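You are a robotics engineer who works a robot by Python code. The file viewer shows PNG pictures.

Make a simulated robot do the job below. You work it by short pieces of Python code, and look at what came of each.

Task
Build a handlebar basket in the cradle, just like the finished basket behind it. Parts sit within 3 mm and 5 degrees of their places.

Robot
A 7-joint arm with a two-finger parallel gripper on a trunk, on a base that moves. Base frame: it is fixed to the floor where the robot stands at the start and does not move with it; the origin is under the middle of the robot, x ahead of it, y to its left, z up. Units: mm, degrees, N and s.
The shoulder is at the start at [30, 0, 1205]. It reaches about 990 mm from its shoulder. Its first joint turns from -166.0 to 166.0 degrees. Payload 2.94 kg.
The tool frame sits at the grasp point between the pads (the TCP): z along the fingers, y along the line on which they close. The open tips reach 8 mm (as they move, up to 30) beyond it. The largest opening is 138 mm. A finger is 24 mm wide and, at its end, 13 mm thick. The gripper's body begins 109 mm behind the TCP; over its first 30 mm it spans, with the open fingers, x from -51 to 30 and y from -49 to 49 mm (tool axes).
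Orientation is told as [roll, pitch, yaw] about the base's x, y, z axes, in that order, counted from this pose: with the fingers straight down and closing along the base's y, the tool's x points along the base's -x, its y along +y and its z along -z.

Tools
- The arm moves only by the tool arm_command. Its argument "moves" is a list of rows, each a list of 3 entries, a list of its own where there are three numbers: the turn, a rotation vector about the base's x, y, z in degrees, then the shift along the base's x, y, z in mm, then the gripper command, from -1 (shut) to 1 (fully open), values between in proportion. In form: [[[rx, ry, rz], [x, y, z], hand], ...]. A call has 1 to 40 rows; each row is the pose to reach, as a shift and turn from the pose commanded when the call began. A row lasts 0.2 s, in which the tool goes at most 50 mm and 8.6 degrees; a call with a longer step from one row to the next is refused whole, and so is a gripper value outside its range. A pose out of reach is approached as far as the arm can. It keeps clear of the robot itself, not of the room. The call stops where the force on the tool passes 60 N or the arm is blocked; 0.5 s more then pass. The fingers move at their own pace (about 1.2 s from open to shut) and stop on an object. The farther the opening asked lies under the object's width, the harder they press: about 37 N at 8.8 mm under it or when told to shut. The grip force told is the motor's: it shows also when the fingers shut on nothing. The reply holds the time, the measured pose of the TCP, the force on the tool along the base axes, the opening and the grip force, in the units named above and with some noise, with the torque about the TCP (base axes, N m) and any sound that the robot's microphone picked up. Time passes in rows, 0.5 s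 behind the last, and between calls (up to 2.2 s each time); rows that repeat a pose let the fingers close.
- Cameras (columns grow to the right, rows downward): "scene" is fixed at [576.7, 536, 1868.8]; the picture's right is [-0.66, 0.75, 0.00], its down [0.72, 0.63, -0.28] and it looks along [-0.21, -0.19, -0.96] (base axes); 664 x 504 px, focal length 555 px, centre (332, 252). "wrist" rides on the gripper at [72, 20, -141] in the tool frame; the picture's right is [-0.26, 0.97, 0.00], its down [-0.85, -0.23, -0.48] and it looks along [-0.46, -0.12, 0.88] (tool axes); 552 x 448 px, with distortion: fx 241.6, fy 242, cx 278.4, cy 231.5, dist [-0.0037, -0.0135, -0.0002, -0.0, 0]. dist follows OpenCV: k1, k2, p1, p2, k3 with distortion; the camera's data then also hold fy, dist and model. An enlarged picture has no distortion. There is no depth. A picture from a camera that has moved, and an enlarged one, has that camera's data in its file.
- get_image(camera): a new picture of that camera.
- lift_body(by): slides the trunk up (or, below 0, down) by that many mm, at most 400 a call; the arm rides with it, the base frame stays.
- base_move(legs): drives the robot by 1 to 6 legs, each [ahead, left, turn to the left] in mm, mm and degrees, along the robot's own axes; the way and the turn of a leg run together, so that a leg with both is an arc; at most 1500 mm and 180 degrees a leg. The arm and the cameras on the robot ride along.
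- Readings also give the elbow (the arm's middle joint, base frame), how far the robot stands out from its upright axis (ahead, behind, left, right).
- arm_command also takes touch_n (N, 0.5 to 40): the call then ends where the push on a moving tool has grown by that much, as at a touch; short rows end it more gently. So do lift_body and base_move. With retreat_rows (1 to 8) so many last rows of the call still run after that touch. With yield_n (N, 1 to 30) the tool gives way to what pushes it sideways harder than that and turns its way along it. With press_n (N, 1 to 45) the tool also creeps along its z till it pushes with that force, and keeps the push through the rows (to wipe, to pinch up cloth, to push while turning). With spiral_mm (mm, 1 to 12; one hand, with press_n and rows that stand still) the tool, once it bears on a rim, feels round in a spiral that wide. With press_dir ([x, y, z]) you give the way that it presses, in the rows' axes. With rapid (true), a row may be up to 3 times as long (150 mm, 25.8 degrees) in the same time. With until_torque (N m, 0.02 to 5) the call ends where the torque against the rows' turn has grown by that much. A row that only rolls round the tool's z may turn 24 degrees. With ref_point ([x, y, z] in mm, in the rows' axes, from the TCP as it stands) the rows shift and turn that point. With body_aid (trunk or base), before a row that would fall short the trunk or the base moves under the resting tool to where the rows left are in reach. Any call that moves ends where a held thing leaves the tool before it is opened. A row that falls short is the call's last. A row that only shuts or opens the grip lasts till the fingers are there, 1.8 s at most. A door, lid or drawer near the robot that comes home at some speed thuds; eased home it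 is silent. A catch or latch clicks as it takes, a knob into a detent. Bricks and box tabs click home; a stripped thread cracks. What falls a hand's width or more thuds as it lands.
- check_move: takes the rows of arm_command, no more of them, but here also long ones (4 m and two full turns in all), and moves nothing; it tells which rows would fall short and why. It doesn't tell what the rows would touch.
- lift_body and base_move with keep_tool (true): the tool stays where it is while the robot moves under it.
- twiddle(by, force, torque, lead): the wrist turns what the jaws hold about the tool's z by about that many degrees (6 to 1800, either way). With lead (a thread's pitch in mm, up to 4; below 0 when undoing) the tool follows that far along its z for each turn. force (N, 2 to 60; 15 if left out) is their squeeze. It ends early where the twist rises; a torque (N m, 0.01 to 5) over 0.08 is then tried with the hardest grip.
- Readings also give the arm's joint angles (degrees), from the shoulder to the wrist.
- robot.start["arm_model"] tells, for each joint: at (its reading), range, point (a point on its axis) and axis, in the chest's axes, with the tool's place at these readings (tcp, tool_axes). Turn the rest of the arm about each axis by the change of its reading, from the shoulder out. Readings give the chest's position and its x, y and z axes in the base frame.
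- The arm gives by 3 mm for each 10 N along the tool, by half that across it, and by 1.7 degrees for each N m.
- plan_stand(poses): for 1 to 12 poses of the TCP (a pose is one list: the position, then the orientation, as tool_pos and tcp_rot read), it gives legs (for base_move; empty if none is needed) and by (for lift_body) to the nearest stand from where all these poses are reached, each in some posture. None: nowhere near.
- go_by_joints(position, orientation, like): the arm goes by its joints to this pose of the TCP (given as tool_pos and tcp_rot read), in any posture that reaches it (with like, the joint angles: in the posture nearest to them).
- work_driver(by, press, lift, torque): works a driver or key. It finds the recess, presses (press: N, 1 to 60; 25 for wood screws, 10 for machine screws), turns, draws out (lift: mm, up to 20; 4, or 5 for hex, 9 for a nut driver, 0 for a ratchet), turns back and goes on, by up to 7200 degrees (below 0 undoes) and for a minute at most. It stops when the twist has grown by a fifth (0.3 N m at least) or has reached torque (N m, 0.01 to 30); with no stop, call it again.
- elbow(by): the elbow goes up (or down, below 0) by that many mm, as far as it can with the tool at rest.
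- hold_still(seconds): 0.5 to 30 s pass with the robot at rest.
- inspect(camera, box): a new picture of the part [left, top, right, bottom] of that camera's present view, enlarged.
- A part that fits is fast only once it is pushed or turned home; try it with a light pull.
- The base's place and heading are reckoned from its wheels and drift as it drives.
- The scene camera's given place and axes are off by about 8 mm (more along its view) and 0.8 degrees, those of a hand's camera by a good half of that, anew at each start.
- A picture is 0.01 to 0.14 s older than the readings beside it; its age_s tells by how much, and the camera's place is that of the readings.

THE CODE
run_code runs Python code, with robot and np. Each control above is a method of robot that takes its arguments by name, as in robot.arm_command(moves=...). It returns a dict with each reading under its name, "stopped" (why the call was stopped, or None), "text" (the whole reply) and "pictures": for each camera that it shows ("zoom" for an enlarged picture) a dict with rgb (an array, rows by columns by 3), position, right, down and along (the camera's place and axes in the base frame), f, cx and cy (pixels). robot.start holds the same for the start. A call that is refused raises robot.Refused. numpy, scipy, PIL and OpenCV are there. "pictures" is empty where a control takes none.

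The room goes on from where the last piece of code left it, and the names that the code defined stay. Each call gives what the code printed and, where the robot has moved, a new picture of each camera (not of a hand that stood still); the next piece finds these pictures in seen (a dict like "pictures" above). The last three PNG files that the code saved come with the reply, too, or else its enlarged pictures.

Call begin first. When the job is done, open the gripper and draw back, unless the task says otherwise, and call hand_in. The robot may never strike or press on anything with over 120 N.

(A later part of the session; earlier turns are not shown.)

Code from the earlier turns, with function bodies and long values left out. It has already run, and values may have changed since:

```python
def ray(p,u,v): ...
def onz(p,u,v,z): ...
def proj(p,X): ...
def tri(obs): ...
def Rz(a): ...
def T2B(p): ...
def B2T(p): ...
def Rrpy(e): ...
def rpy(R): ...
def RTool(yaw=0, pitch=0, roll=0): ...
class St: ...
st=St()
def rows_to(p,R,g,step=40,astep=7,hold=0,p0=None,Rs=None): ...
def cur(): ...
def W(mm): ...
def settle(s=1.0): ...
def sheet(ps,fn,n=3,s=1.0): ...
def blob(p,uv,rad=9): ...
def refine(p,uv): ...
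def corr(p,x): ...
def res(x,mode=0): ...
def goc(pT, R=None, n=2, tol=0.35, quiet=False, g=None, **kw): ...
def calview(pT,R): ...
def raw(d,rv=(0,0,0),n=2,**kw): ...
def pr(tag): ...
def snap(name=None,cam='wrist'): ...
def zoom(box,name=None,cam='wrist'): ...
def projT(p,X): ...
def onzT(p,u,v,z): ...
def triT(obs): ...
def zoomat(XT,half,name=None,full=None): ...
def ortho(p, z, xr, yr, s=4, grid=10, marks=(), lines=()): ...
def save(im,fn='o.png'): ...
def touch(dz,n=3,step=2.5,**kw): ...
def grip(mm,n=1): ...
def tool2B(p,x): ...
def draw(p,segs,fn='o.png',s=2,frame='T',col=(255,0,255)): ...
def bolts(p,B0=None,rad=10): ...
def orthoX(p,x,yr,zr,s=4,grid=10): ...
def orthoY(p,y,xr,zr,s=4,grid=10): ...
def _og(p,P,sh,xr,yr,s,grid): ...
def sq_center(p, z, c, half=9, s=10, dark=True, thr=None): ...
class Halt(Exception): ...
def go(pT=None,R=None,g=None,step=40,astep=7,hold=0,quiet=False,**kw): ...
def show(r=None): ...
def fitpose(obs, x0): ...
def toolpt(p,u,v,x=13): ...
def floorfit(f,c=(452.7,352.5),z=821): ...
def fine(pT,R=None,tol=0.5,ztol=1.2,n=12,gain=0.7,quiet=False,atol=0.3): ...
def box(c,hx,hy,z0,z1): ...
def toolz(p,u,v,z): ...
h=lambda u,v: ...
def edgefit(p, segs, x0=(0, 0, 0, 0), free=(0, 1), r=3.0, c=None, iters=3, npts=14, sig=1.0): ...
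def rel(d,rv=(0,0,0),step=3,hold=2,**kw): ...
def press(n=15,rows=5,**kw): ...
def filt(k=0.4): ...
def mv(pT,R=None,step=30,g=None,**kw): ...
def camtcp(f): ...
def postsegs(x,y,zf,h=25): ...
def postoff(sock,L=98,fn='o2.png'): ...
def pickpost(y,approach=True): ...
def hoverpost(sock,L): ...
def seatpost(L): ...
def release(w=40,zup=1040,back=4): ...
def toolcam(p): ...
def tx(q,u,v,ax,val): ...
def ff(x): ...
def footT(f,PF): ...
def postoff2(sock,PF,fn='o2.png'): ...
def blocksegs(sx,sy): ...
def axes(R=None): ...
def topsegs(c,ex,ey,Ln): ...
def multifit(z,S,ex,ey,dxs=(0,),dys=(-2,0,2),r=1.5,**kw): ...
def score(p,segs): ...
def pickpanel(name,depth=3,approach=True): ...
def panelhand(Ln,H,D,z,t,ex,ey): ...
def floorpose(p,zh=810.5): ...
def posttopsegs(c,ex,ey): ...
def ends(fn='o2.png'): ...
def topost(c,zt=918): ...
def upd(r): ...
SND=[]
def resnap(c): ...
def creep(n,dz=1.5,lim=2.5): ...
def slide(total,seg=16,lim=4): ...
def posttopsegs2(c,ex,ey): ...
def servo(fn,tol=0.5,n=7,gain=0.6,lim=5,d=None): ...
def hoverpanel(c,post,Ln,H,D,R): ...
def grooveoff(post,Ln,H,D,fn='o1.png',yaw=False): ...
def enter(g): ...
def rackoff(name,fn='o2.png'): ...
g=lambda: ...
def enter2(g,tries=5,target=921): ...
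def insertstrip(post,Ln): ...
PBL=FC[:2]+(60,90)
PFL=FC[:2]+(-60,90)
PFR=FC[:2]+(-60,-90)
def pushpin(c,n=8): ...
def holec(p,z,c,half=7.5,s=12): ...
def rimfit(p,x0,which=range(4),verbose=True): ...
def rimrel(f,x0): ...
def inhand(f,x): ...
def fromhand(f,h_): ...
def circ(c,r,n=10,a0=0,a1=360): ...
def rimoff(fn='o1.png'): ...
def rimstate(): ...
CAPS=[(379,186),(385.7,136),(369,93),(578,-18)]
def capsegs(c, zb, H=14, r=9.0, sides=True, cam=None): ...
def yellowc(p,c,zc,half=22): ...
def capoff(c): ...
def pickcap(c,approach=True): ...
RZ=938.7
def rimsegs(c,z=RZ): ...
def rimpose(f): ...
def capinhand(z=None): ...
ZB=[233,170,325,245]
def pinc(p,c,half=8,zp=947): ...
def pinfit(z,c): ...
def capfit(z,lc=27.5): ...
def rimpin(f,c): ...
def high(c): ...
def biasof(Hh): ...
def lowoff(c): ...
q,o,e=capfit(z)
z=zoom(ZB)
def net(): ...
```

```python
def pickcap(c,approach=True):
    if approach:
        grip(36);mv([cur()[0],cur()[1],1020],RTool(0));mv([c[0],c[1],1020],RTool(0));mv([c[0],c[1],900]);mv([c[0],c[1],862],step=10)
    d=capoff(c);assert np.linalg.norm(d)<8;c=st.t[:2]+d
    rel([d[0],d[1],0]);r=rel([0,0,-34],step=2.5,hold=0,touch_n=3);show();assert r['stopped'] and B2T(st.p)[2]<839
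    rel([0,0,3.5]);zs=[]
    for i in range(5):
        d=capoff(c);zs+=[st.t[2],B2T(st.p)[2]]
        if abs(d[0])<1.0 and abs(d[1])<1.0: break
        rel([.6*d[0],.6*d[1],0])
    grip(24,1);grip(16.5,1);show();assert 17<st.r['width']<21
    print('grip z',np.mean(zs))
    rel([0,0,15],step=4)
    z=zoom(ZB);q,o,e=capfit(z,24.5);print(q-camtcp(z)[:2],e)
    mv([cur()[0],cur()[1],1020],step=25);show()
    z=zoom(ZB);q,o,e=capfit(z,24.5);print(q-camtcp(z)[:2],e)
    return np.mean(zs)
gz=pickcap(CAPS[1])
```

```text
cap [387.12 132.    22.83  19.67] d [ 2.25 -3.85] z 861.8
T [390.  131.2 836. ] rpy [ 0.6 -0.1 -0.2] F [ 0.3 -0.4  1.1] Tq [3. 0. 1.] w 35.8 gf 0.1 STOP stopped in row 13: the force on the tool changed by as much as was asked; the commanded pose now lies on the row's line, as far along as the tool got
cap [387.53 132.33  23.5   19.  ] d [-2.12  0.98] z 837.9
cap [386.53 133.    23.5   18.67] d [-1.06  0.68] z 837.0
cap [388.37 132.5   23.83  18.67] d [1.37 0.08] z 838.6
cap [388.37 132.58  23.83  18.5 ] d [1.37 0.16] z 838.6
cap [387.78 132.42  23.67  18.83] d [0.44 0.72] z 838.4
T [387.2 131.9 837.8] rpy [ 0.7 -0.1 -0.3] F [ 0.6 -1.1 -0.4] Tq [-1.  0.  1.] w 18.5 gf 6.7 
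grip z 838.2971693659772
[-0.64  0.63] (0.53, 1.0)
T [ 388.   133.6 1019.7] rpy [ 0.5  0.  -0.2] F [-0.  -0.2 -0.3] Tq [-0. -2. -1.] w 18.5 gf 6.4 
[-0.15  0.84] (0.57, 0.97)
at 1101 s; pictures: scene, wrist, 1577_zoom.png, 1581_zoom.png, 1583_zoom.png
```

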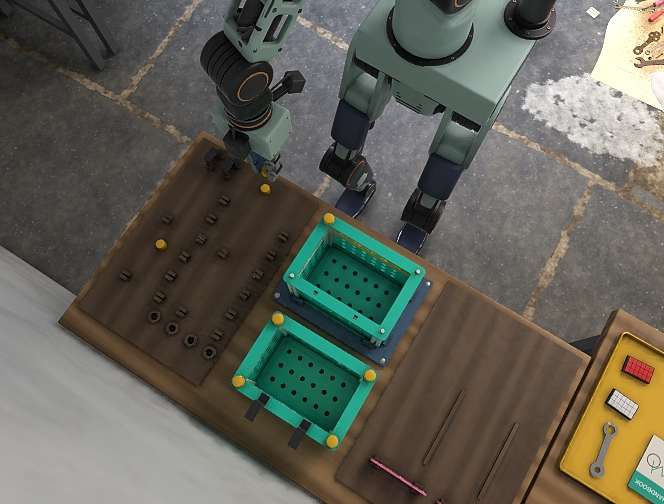

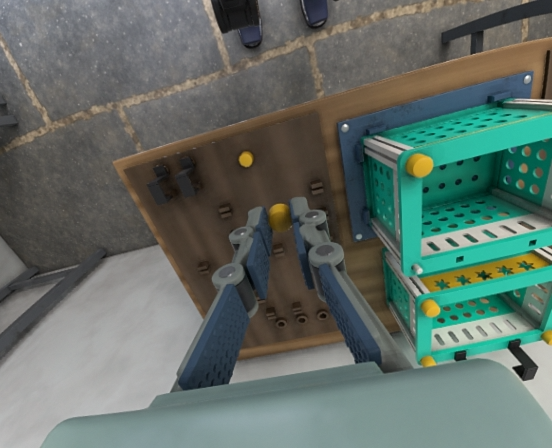

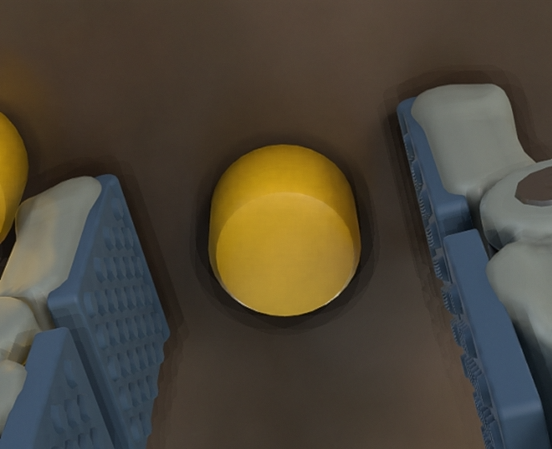

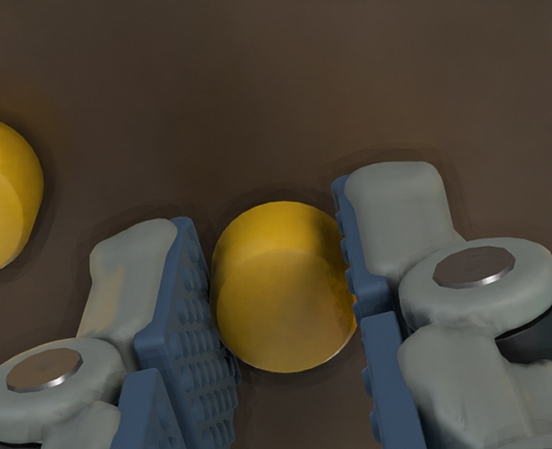

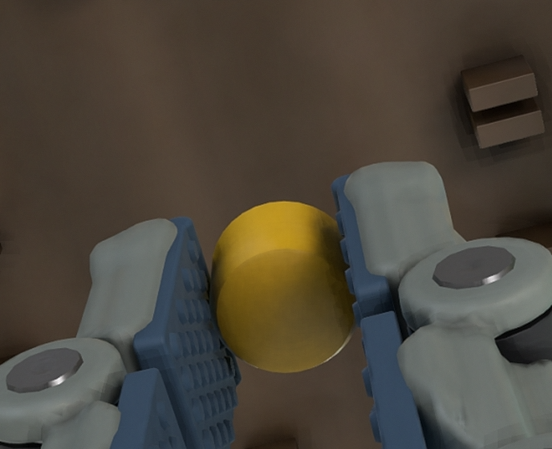

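```python
LC=24.5
def high(c):
    f=snap();z=zoom(ZB);t=camtcp(z);tf=camtcp(f)
    p,o1,e1=pinfit(z,c);q,o2,e2=capfit(z,LC);rp,x,e=rimpin(f,c)
    im=draw(z,o1+o2,None,s=1);im2=draw(f,rimpose(f)[1],None,s=1);save(np.hstack([im[:448,:552],im2[:448,:552]]),'o.png')
    print('pin-tcp',(p-t[:2]).round(2),e1,'cap-tcp',(q-t[:2]).round(2),e2,'rimpin-tcp',(rp-tf[:2]).round(2),'rim',x.round(2),e,'tz',round(t[2],1),round(tf[2],1),'above rim',round(tf[2]-RZ-x[2],1))
    return p-t[:2],q-t[:2],rp-tf[:2],t[2],tf[2]-RZ-x[2]
mv([PFL[0],PFL[1],1020],step=25);show()
Hh=high(PFL);bias,capq=biasof(Hh);print(bias,capq)
```

```text
T [ 391.7  440.9 1019.7] rpy [ 0.4  0.  -0.2] F [ 1.   0.4 -0.3] Tq [-0. -2.  3.] w 18.5 gf 6.0 
pin-tcp [2.76 2.71] (0.25, 0.97) cap-tcp [-0.59  1.06] (0.61, 1.0) rimpin-tcp [0.92 2.84] rim [-1.56  1.23  0.28 -0.05] (0.21, 0.91) tz 1019.4 1019.4 above rim 80.4
[ 1.74 -0.1 ] [-0.59  1.06]
at 1105 s; pictures: scene, wrist, o.png
```

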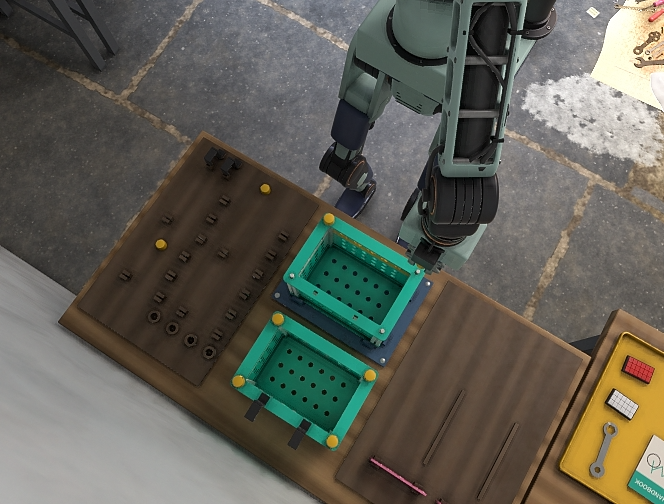

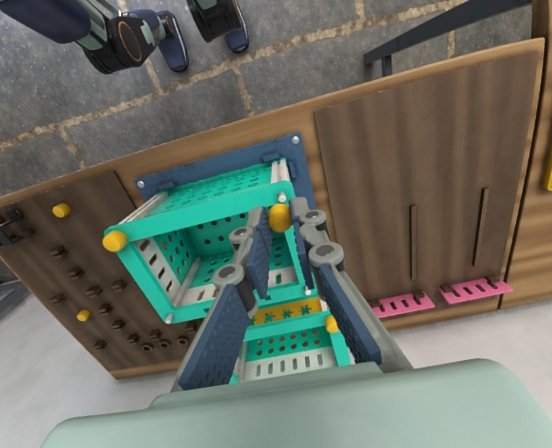

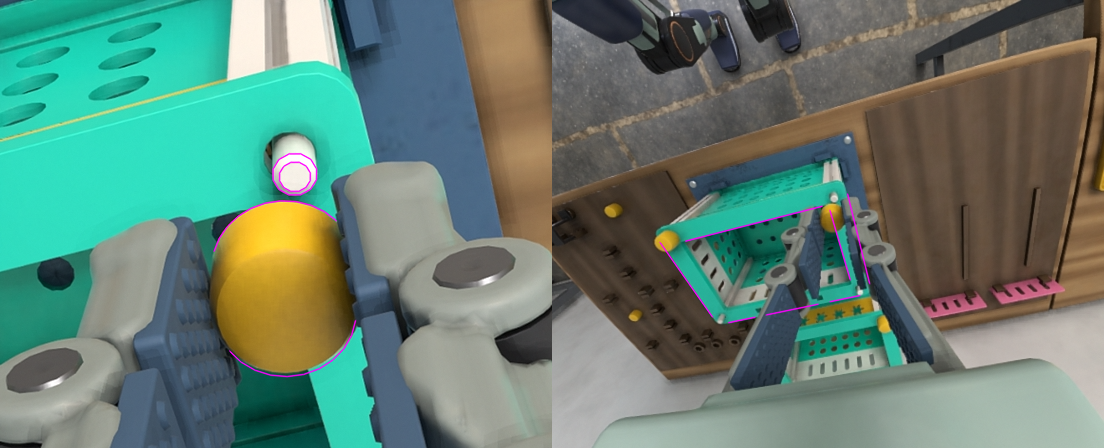

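```python
capq=np.array([-0.3,0.6])
def lower(c,Hh,ab=44):
    d=Hh[0]-capq
    rel([d[0],d[1],0]);rel([0,0,-(Hh[4]-ab)],step=6)
    ok=servo(lambda:lowoff(c),tol=0.5);show();z=zoom(ZB);return ok
print(lower(PFL,Hh))
```

```text
d [-1.18 -0.34] above rim 42.6 (0.25, 0.93) T [395.5 444.9 983. ]
d [-1.7  -0.83] above rim 43.1 (0.25, 0.93) T [395.8 445.1 983.2]
d [-0.05 -0.08] above rim 43.0 (0.27, 0.93) T [393.8 443.5 981.8]
T [393.8 443.5 981.8] rpy [ 0.5 -0.1 -0.3] F [-0.5 -0.5  0.3] Tq [ 3. -1. -1.] w 18.5 gf 6.1 
True
at 1109 s; pictures: scene, wrist, 1596_zoom.png
```

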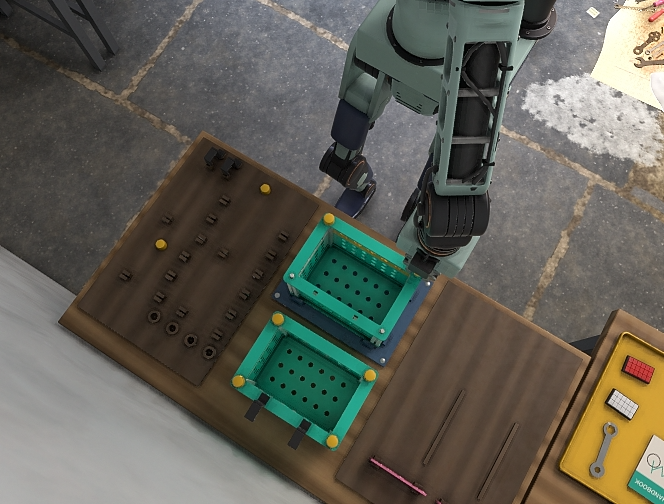

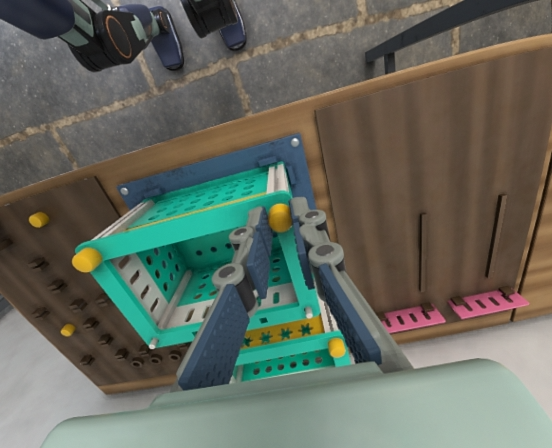

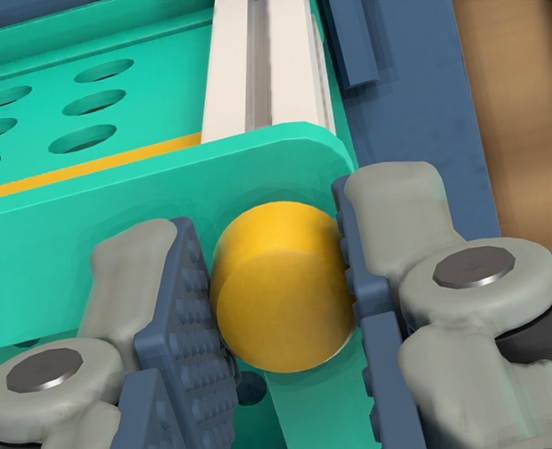

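```python
ok=creep(6,1.5,2.0);lowoff(PFL)
if ok: ok=creep(7,1.0,3.0)
show();lowoff(PFL)
z=zoom(ZB);q,o,e=capfit(z,LC);print(q-camtcp(z)[:2],e)
```

```text
980.3 F [-0.03 -0.37 -0.04] Tq [-1.  1. -1.] yaw -0.3 
979.7 F [-0.02 -0.12 -0.17] Tq [ 2.  1. -2.] yaw -0.3 
979.2 F [-0.18 -0.21 -0.05] Tq [ 0. -5. -2.] yaw -0.3 
979.1 F [-0.92  0.57  0.6 ] Tq [ 3. -2.  0.] yaw -0.3 STOP
d [-1.1  0. ] above rim 38.6 (0.23, 0.92) T [395.5 443.6 979.1]
T [395.5 443.6 979.1] rpy [ 0.4 -0.1 -0.3] F [-0.9  0.6  0.6] Tq [ 3. -2.  0.] w 18.5 gf 6.8 STOP stopped in row 2: the force on the tool changed by as much as was asked; the commanded pose now lies on the row's line, as far along as the tool got
d [-1.09 -0.03] above rim 38.6 (0.24, 0.92) T [395.5 443.6 979.1]
[-0.83  1.09] (0.67, 1.0)
at 1113 s; pictures: scene, wrist, 1604_zoom.png
```

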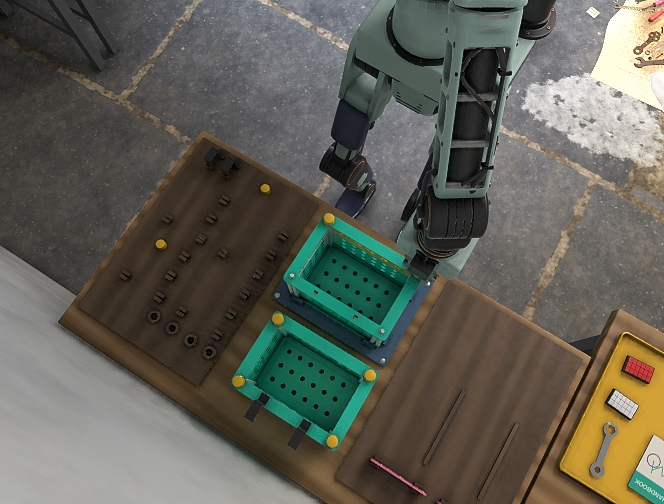

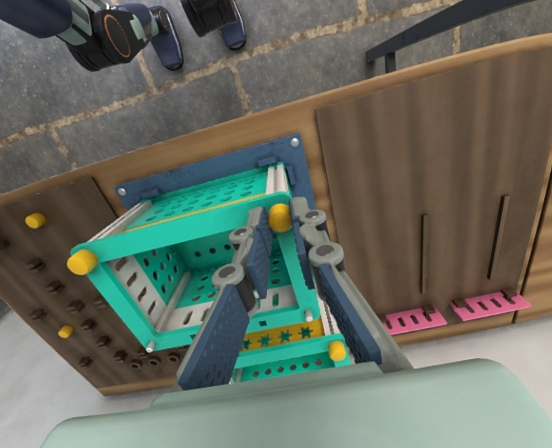

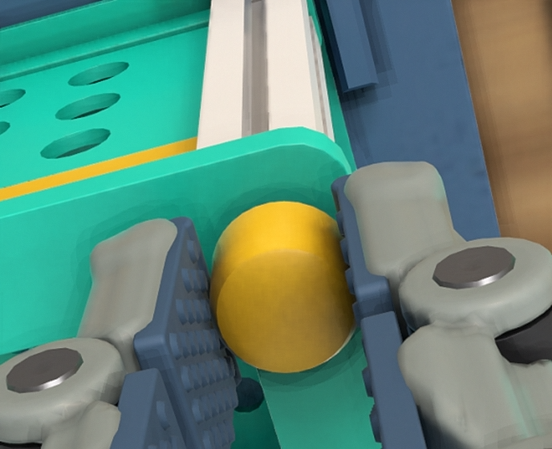

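```python
r=settle(0.8);print(B2T(r['mean force']) if 'mean force' in r else r['text'])
rel([-0.8,0,0]);lowoff(PFL)
ok=creep(3,1.5,2.5);lowoff(PFL)
```

```text
[ 0.07 -0.37  0.02]
d [-0.38  0.14] above rim 38.4 (0.25, 0.91) T [394.7 443.6 977.9]
976.5 F [-0.04  0.12 -0.51] Tq [0. 1. 1.] yaw -0.3 
976.0 F [ 0.24 -0.05  0.03] Tq [1. 2. 2.] yaw -0.3 
973.5 F [-0.01  0.05  0.12] Tq [-1. -5.  1.] yaw -0.3 
d [-0.47  0.52] above rim 34.8 (0.21, 0.93) T [394.4 443.4 973.5]
at 1118 s; pictures: scene, wrist
```

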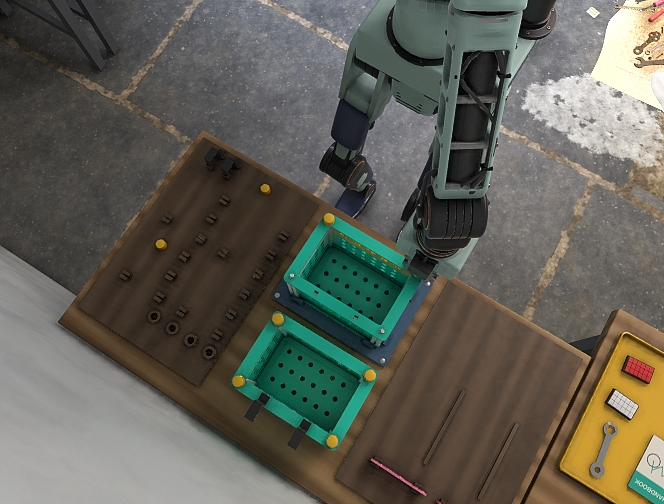

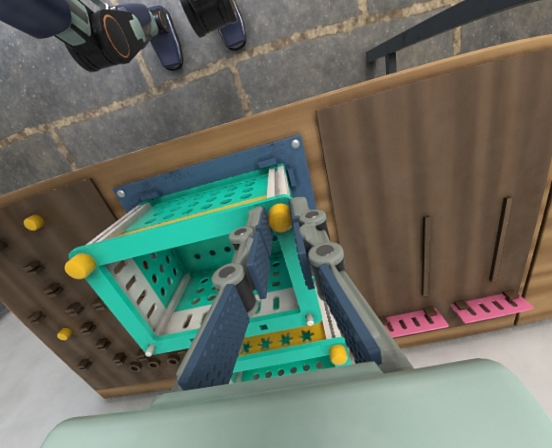

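```python
ok=creep(7,1.0,3.0)
show();lowoff(PFL)
z=zoom(ZB);q,o,e=capfit(z,LC);print(q-camtcp(z)[:2],e);print('active',net()+2)
```

```text
972.9 F [ 0.03 -0.12  0.13] Tq [ 2. -1.  4.] yaw -0.3 
972.4 F [-0.08 -0.04 -0.21] Tq [-2. -1. -2.] yaw -0.3 
969.4 F [-0.18  0.15 -0.13] Tq [ 1.  1. -3.] yaw -0.3 
969.1 F [-0.16 -0.12  0.2 ] Tq [ 1.  2. -1.] yaw -0.3 
  ## t=1124.3 heard: snap
968.5 F [ 0.81 -1.77  0.8 ] Tq [-8.  0. -1.] yaw -0.3 STOP
T [395.3 442.3 968.5] rpy [ 0.4 -0.1 -0.3] F [ 0.8 -1.8  0.8] Tq [-8.  0. -1.] w 18.5 gf 6.7 STOP stopped in row 3: the force on the tool changed by as much as was asked; the commanded pose now lies on the row's line, as far along as the tool got
    ['heard: snap']
d [-0.13  1.56] above rim 29.6 (0.32, 0.93) T [395.3 442.3 968.5]
[-0.36  0.72] (0.5, 1.0)
active 5
at 1124 s; pictures: scene, wrist, 1620_zoom.png
```

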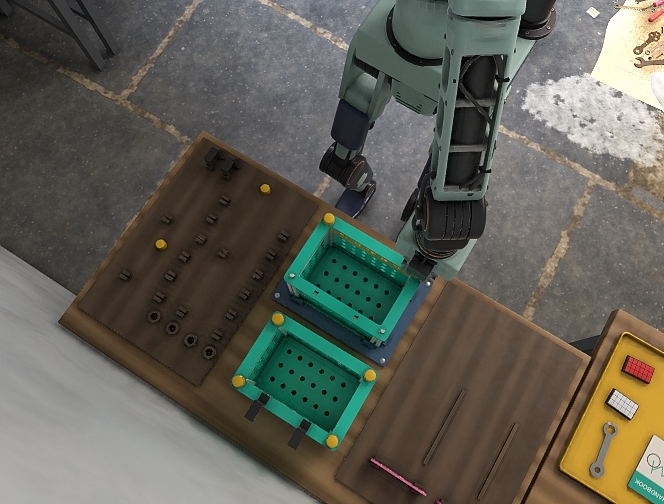

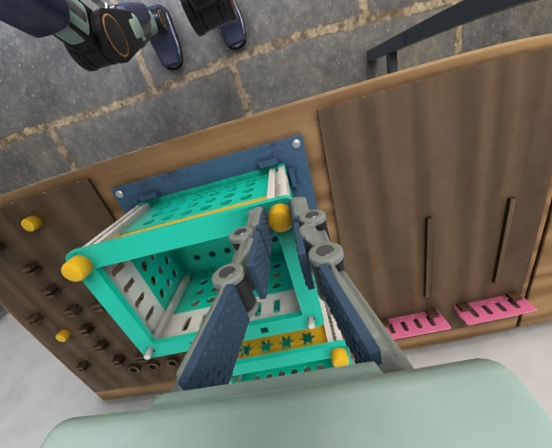

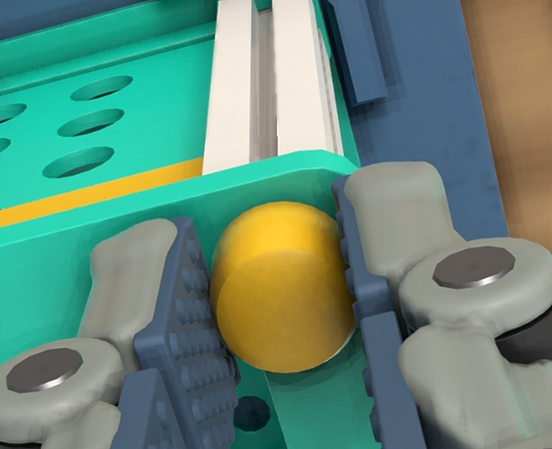

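```python
r=settle(1.0);show();print(B2T(r['mean force']));lowoff(PFL)
```

```text
T [395.2 442.4 968.5] rpy [ 0.4 -0.1 -0.3] F [ 0.  -2.2  1. ] Tq [-7. -3.  2.] w 18.5 gf 6.3 
[ 0.67 -1.38  0.69]
d [-0.16  1.47] above rim 29.5 (0.29, 0.9) T [395.2 442.4 968.5]
at 1125 s; pictures: scene, wrist
```

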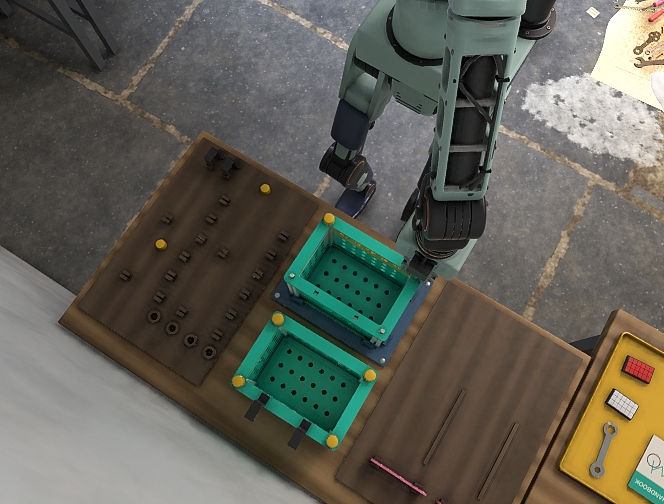

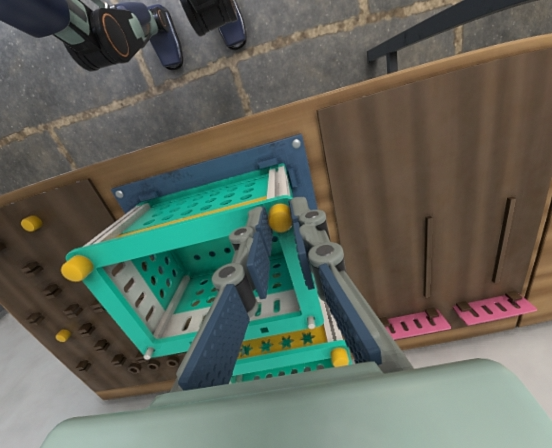

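```python
k=len(SND)
for i in range(3):
    r=rel([0,0,-0.8],step=0.4,hold=3,touch_n=3.5);show();print(B2T(r['mean force']) if r.get('mean force') is not None else '')
    if len(SND)>k or r['stopped']: break
lowoff(PFL);z=zoom(ZB);q,o,e=capfit(z,LC);print(q-camtcp(z)[:2],e);print('active',net()+2)
```

```text
T [395.1 442.6 968.5] rpy [ 0.4 -0.1 -0.3] F [ 0.9 -2.3  2.1] Tq [-7. -1.  1.] w 18.5 gf 6.1 
[ 0.86 -1.97  2.67]
T [395.  442.7 968.5] rpy [ 0.4 -0.1 -0.3] F [ 0.4 -3.4  2.2] Tq [-3. -2.  2.] w 18.5 gf 6.7 
[ 1.21 -2.13  2.25]
T [392.8 443.1 969.2] rpy [ 0.4 -0.1 -0.3] F [-0.8  0.   0.8] Tq [-6.  0.  1.] w 18.5 gf 6.1 STOP stopped in row 4: the force on the tool changed by as much as was asked; the commanded pose now lies on the row's line, as far along as the tool got
[ 0.98 -2.97  6.6 ]
d [-0.55  1.77] above rim 29.4 (0.25, 0.92) T [392.8 443.1 969.2]
[-0.45  0.78] (0.65, 1.0)
active 5
at 1129 s; pictures: scene, wrist, 1629_zoom.png
```

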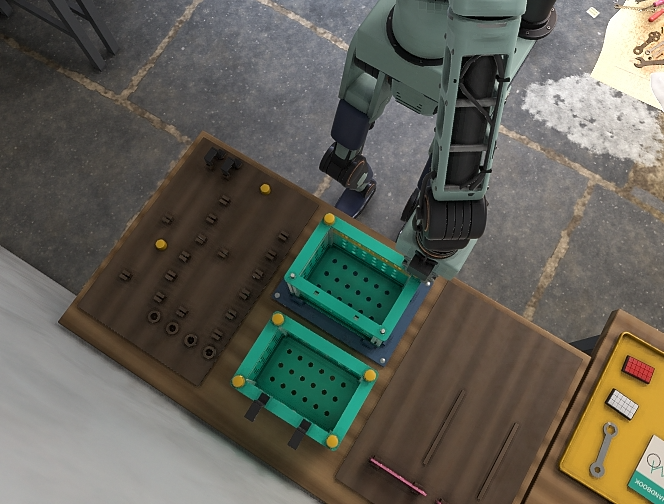

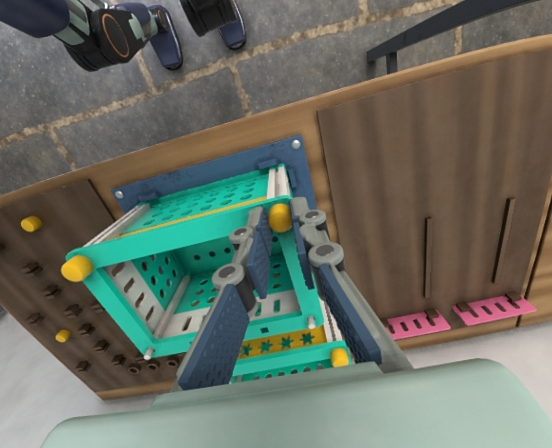

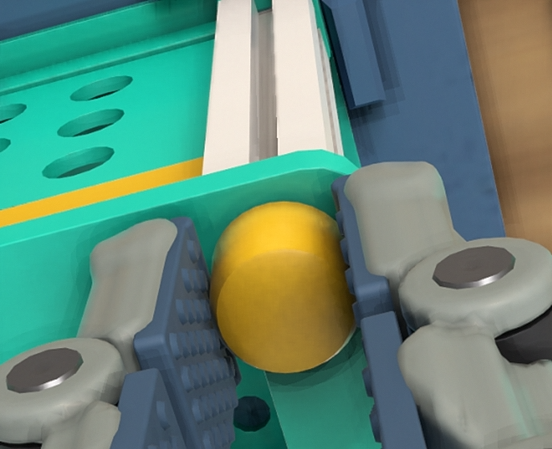

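```python
grip(34);show();st.cp=st.p.copy()
rel([0,0,25],step=4);mv([cur()[0],cur()[1],1020],step=15);show()
z=zoom(ZB,'fl_top')
print('active',net()+2)
```

```text
T [392.8 443.1 969.2] rpy [ 0.4 -0.1 -0.3] F [-0.7 -0.7  0.1] Tq [-1.  3.  0.] w 33.9 gf 0.0 
T [ 394.9  443.3 1020.8] rpy [ 0.5 -0.1 -0.1] F [-0.7 -0.1 -0.1] Tq [-1.  1. -1.] w 33.5 gf 0.1 
active 5
at 1132 s; pictures: scene, wrist, 1634_zoom.png
```

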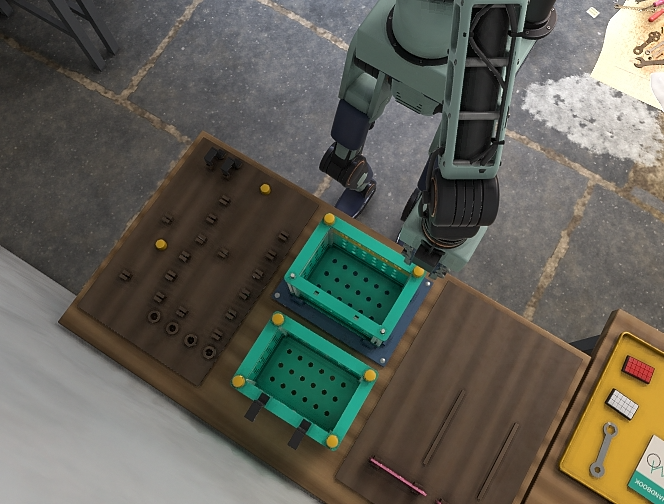

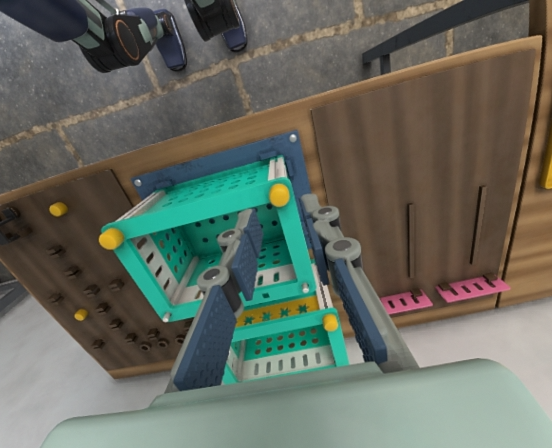

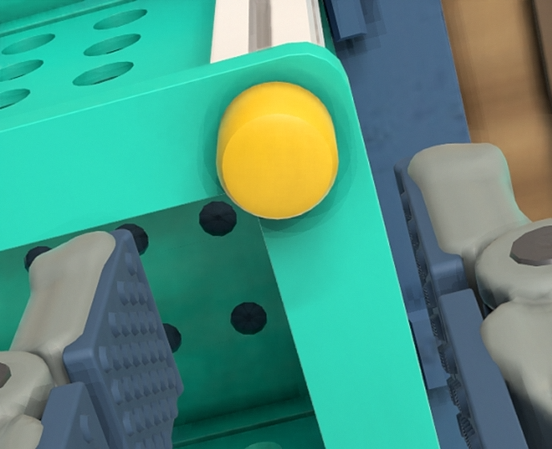

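```python
gz=pickcap(CAPS[2])
mv([PBL[0],PBL[1],1020],step=25);show()
Hh=high(PBL);bias,cq=biasof(Hh);print(bias,cq)
```

```text
cap [370.25  94.25  22.83  19.5 ] d [1.03 1.32] z 862.8
T [370.3  92.8 836.2] rpy [ 0.5 -0.1 -0.1] F [-0.3 -0.1  0.5] Tq [-0. -2. -1.] w 36.1 gf 0.1 STOP stopped in row 12: the force on the tool changed by as much as was asked; the commanded pose now lies on the row's line, as far along as the tool got
cap [370.08  93.33  23.67  18.5 ] d [ 0.89 -0.38] z 839.4
T [368.1  93.7 839.3] rpy [ 0.5 -0.1 -0.1] F [-0.7 -0.3 -0.5] Tq [ 1. -1.  1.] w 18.8 gf 5.4 
grip z 839.2992385375908
[-0.    0.93] (0.28, 0.77)
T [ 369.8   94.9 1018.9] rpy [ 0.5 -0.1 -0.1] F [ 0.4 -0.2  0. ] Tq [-1.  2. -1.] w 18.8 gf 5.0 
[0.21 0.77] (0.3, 0.75)
T [ 511.3  444.2 1022.3] rpy [ 0.5 -0.3 -0.2] F [ 0.   0.  -0.2] Tq [ 2.  3. -1.] w 18.8 gf 4.6 
pin-tcp [2.59 1.05] (0.23, 0.94) cap-tcp [0.13 0.91] (0.5, 0.92) rimpin-tcp [2.5  1.72] rim [-0.69  1.82 -1.65 -0.09] (0.15, 0.94) tz 1021.0 1021.0 above rim 84.0
[ 0.69 -0.81] [0.13 0.91]
at 1152 s; pictures: scene, wrist, o.png
```

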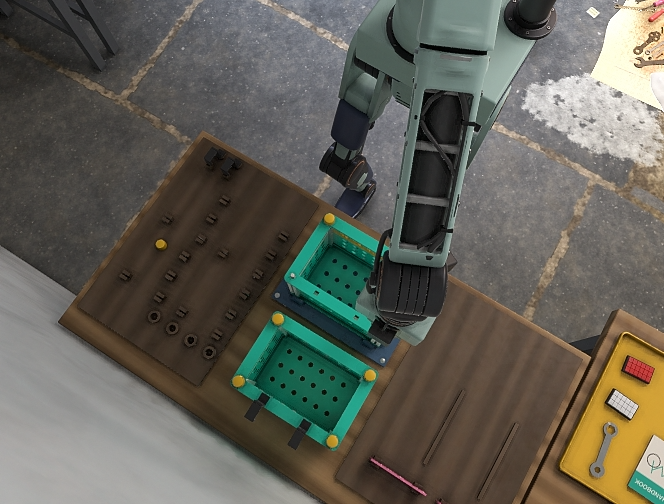

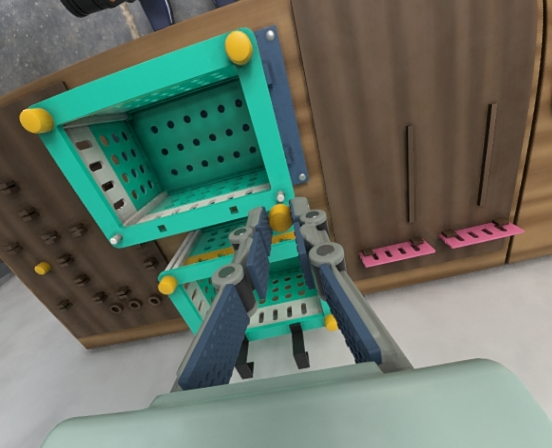

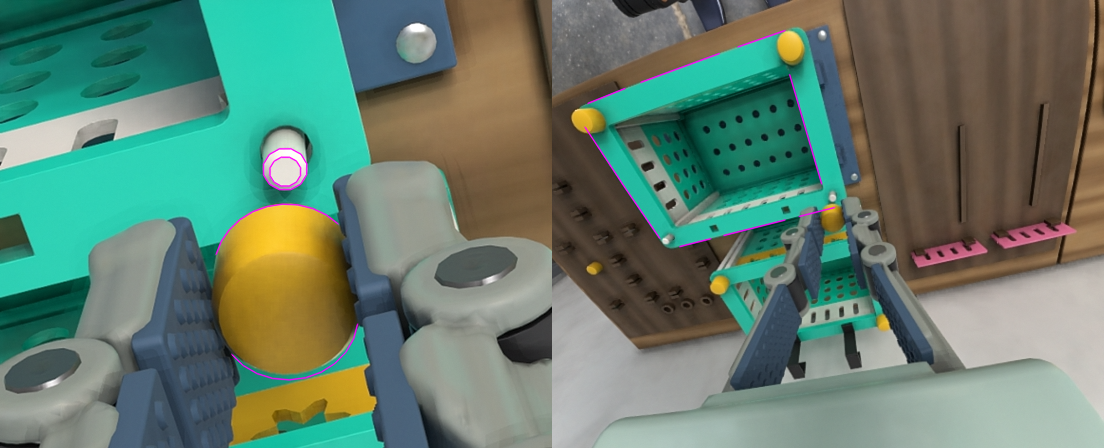

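```python
capq=np.array([0.2,0.6])
Hh=(Hh[0]+[0.6,-0.15],)+Hh[1:]
if lower(PBL,Hh,ab=45):
    ok=creep(4,1.5,2.5);lowoff(PBL)
```

```text
d [-2.38 -0.2 ] above rim 43.2 (0.23, 0.99) T [517.1 444.  981.2]
d [-1.43  0.33] above rim 43.0 (0.25, 0.99) T [514.8 443.3 981.4]
d [-0.5  0.9] above rim 44.4 (0.24, 0.97) T [514.2 442.9 982.3]
d [ 0.65 -0.35] above rim 43.4 (0.21, 0.98) T [514.2 444.2 981.5]
d [ 0.63 -0.22] above rim 43.5 (0.2, 0.98) T [514.3 444.1 981.6]
d [ 0.67 -0.31] above rim 43.5 (0.21, 0.99) T [514.3 444.1 981.7]
d [-0.34 -0.85] above rim 43.2 (0.24, 1.0) T [514.  442.9 981.5]
T [514.  442.9 981.5] rpy [ 0.5 -0.3 -0.1] F [ 0.4 -0.4  0.1] Tq [ 2. -0. -1.] w 18.8 gf 5.1
at 1159 s; pictures: scene, wrist, 1673_zoom.png
```

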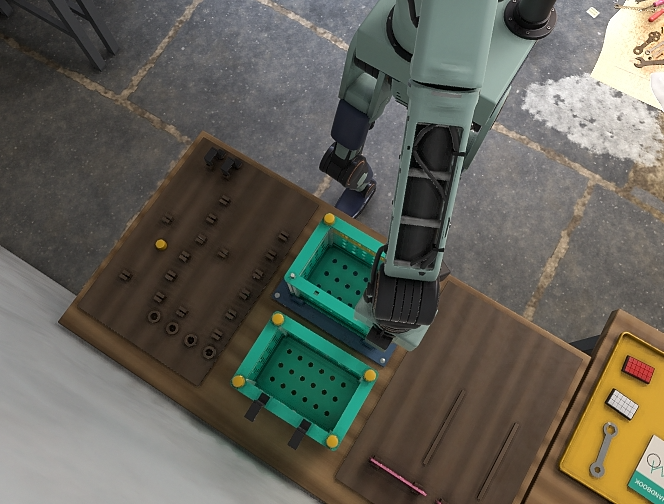

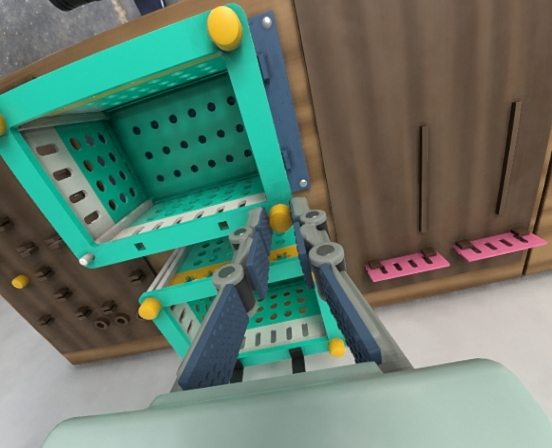

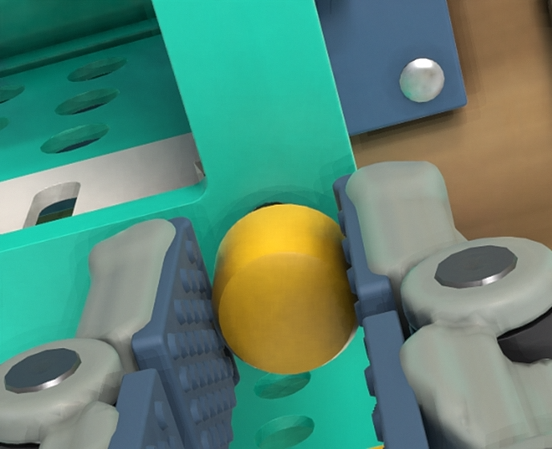

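```python
rel([-0.2,-0.5,-1]);d=lowoff(PBL)
if np.linalg.norm(d)<1.0:
    ok=creep(4,1.5,2.5);lowoff(PBL)
```

```text
d [-0.87  0.11] above rim 43.4 (0.26, 1.0) T [515.4 443.4 981.6]
980.5 F [-0.28  0.38  2.31] Tq [ 1. -2.  0.] yaw -0.1 STOP
d [-0.87 -0.28] above rim 41.9 (0.24, 0.98) T [515.1 443.9 980.5]
at 1161 s; pictures: scene, wrist
```

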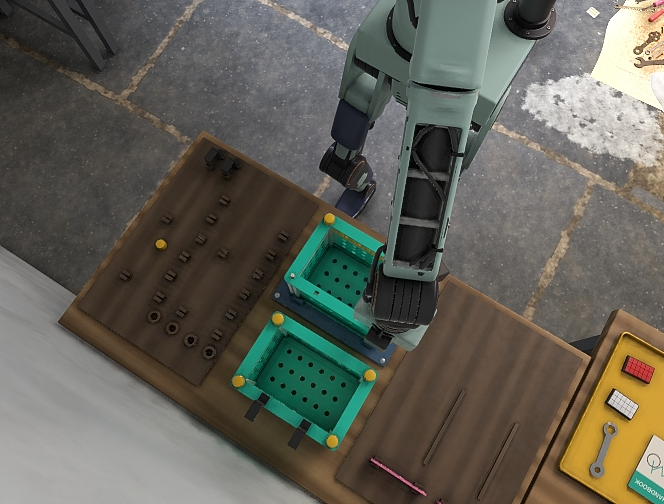

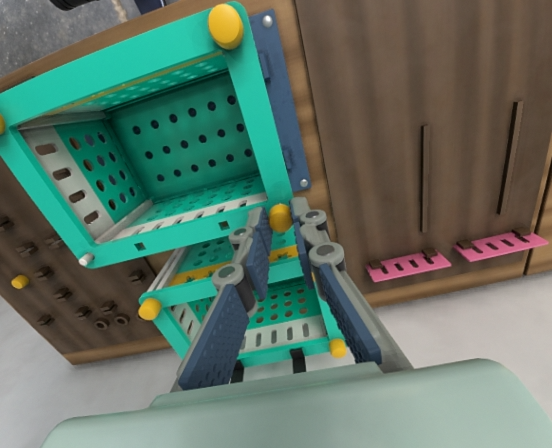

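```python
rel([0,0,2]);rel([-1.2,-0.2,0]);d=lowoff(PBL)
z=zoom(ZB);q,o,e=capfit(z,LC+1);print(q-camtcp(z)[:2],e)
```

```text
d [-0.1  -0.26] above rim 43.6 (0.25, 0.98) T [514.9 442.8 982. ]
[0.54 1.08] (0.64, 0.98)
at 1163 s; pictures: scene, wrist, 1683_zoom.png
```

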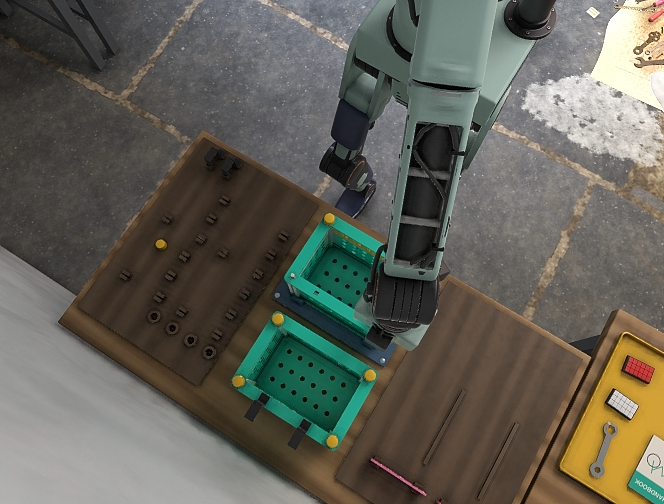

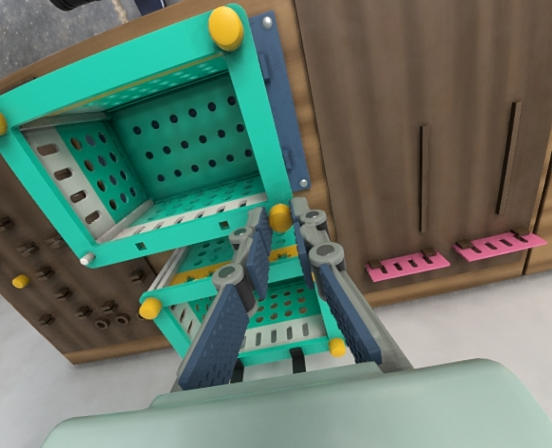

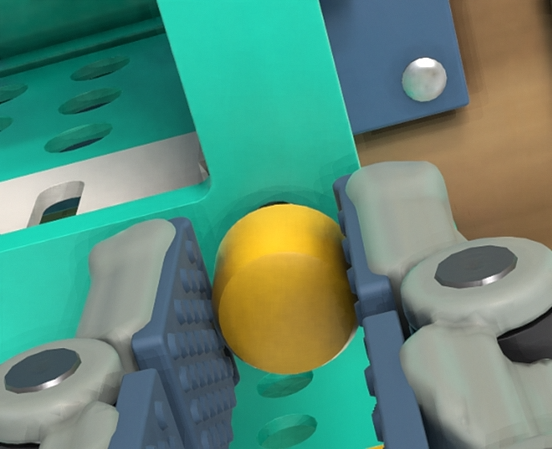

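```python
capq=np.array([0.9,0.7])
ok=servo(lambda:lowoff(PBL),tol=0.55,n=5)
ok=creep(4,1.2,2.5);lowoff(PBL);z=zoom(ZB)
```

```text
d [-0.84 -0.31] above rim 43.6 (0.23, 0.99) T [514.9 442.8 982. ]
d [-0.1  -0.07] above rim 43.6 (0.24, 0.98) T [512.9 442.4 981.4]
980.8 F [ 0.13  0.2  -0.17] Tq [ 2. -1.  2.] yaw -0.1 
981.1 F [-0.01 -0.07  0.2 ] Tq [1. 1. 2.] yaw -0.1 
979.4 F [-0.2   0.1   0.73] Tq [-2.  0. -5.] yaw -0.1 
  ## t=1168.1 heard: pop
977.0 F [-0.09 -0.05  0.07] Tq [ 1. -3.  1.] yaw -0.1 
d [-0.23  0.58] above rim 39.5 (0.28, 0.96) T [514.9 442.1 977. ]
at 1168 s; pictures: scene, wrist, 1693_zoom.png
```

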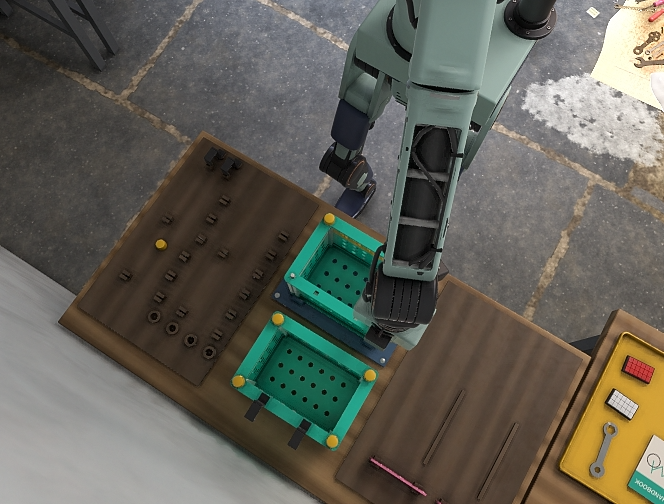

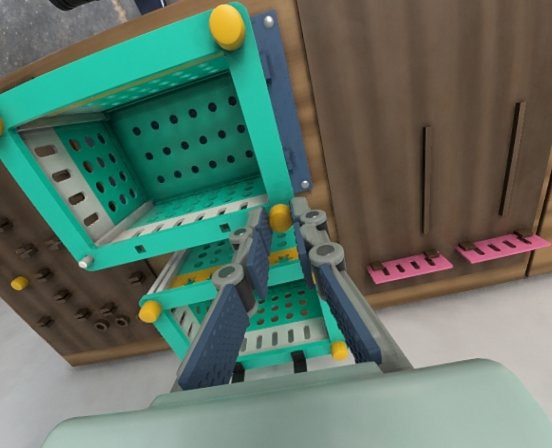

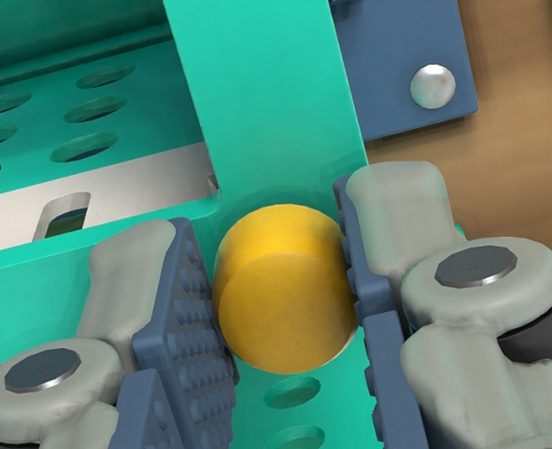

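```python
k=len(SND)
ok=creep(9,1.0,3.5)
show();lowoff(PBL)
z=zoom(ZB);q,o,e=capfit(z,LC+2);print(q-camtcp(z)[:2],e);print('active',net()+2)
```

```text
977.1 F [-0.14 -0.1  -0.09] Tq [ 3. -2. -5.] yaw -0.1 
976.3 F [ 0.38  0.24 -0.2 ] Tq [ 1. -1. -1.] yaw -0.1 
973.8 F [ 0.03 -0.14  0.22] Tq [-1.  0. -2.] yaw -0.1 
973.8 F [-0.1  -0.28  0.05] Tq [3. 1. 0.] yaw -0.1 
971.5 F [-0.02  0.43  0.07] Tq [ 3. -1.  0.] yaw -0.1 
970.5 F [ 0.05 -0.07  0.04] Tq [-2. -3.  1.] yaw -0.1 
  ## t=1176.5 heard: snap
970.6 F [-1.51  0.7   2.56] Tq [-1. -2.  3.] yaw -0.1 
970.6 F [-1.61  1.34  4.41] Tq [1. 6. 2.] yaw -0.2 
970.6 F [-2.37 -0.43  4.45] Tq [-1.  6. -6.] yaw -0.2 
T [514.1 442.9 970.6] rpy [ 0.5 -0.3 -0.2] F [-2.2 -1.   4.4] Tq [-1.  6. -6.] w 18.8 gf 5.4 
d [0.08 0.87] above rim 32.8 (0.22, 0.99) T [514.1 442.9 970.6]
[0.88 1.23] (0.73, 1.0)
active 5
at 1179 s; pictures: scene, wrist, 1705_zoom.png
```

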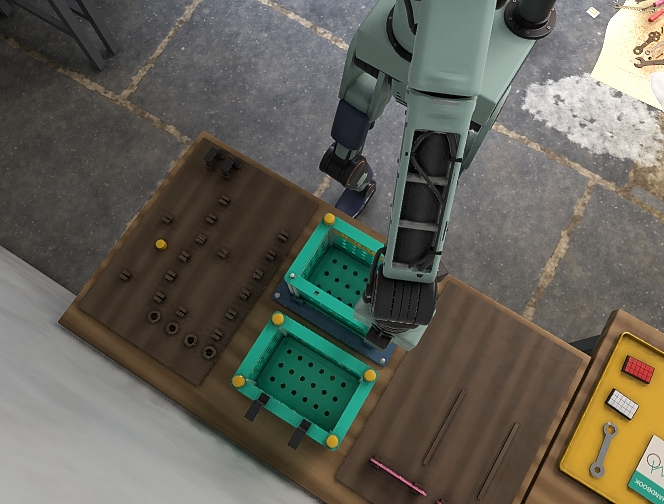

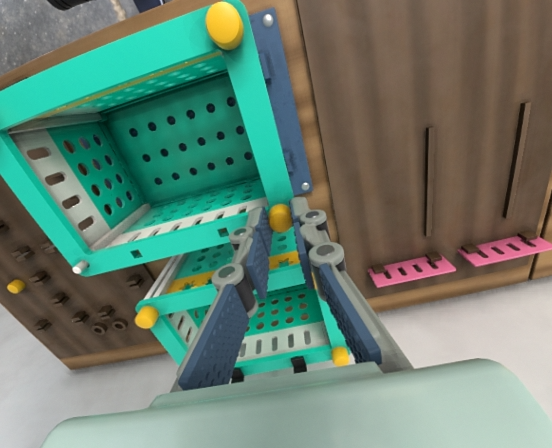

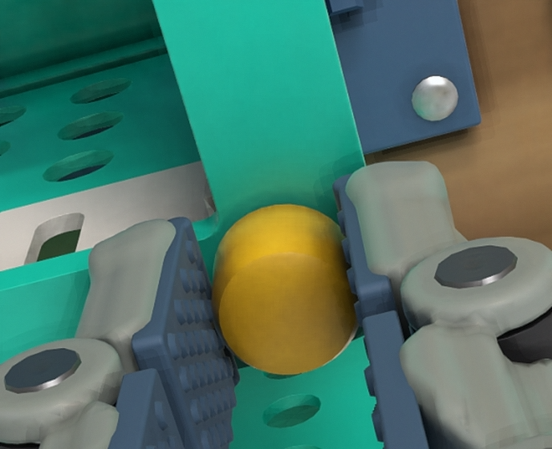

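```python
k=len(SND)
for i in range(5):
    r=rel([0,0,-0.8],step=0.4,hold=4);mf=B2T(r['mean force']);print(B2T(st.p).round(1),mf.round(1))
    if len(SND)>k or mf[2]>8.5: break
z=zoom(ZB);q,o,e=capfit(z,LC+2);print(q-camtcp(z)[:2],e);print('active',net()+2)
```

```text
[514.2 442.9 970.2] [-0.8 -0.2  5.8]
[513.4 442.5 970.5] [-1.4 -0.5  5.7]
[513.2 442.6 970.4] [ 1.3 -0.4  6.2]
[513.3 441.5 968.1] [-0.8 -0.2  6.8]
[513.4 441.6 967.6] [-1.1 -0.3  7.4]
[1.52 0.65] (0.35, 1.0)
active 5
at 1185 s; pictures: scene, wrist, 1712_zoom.png
```

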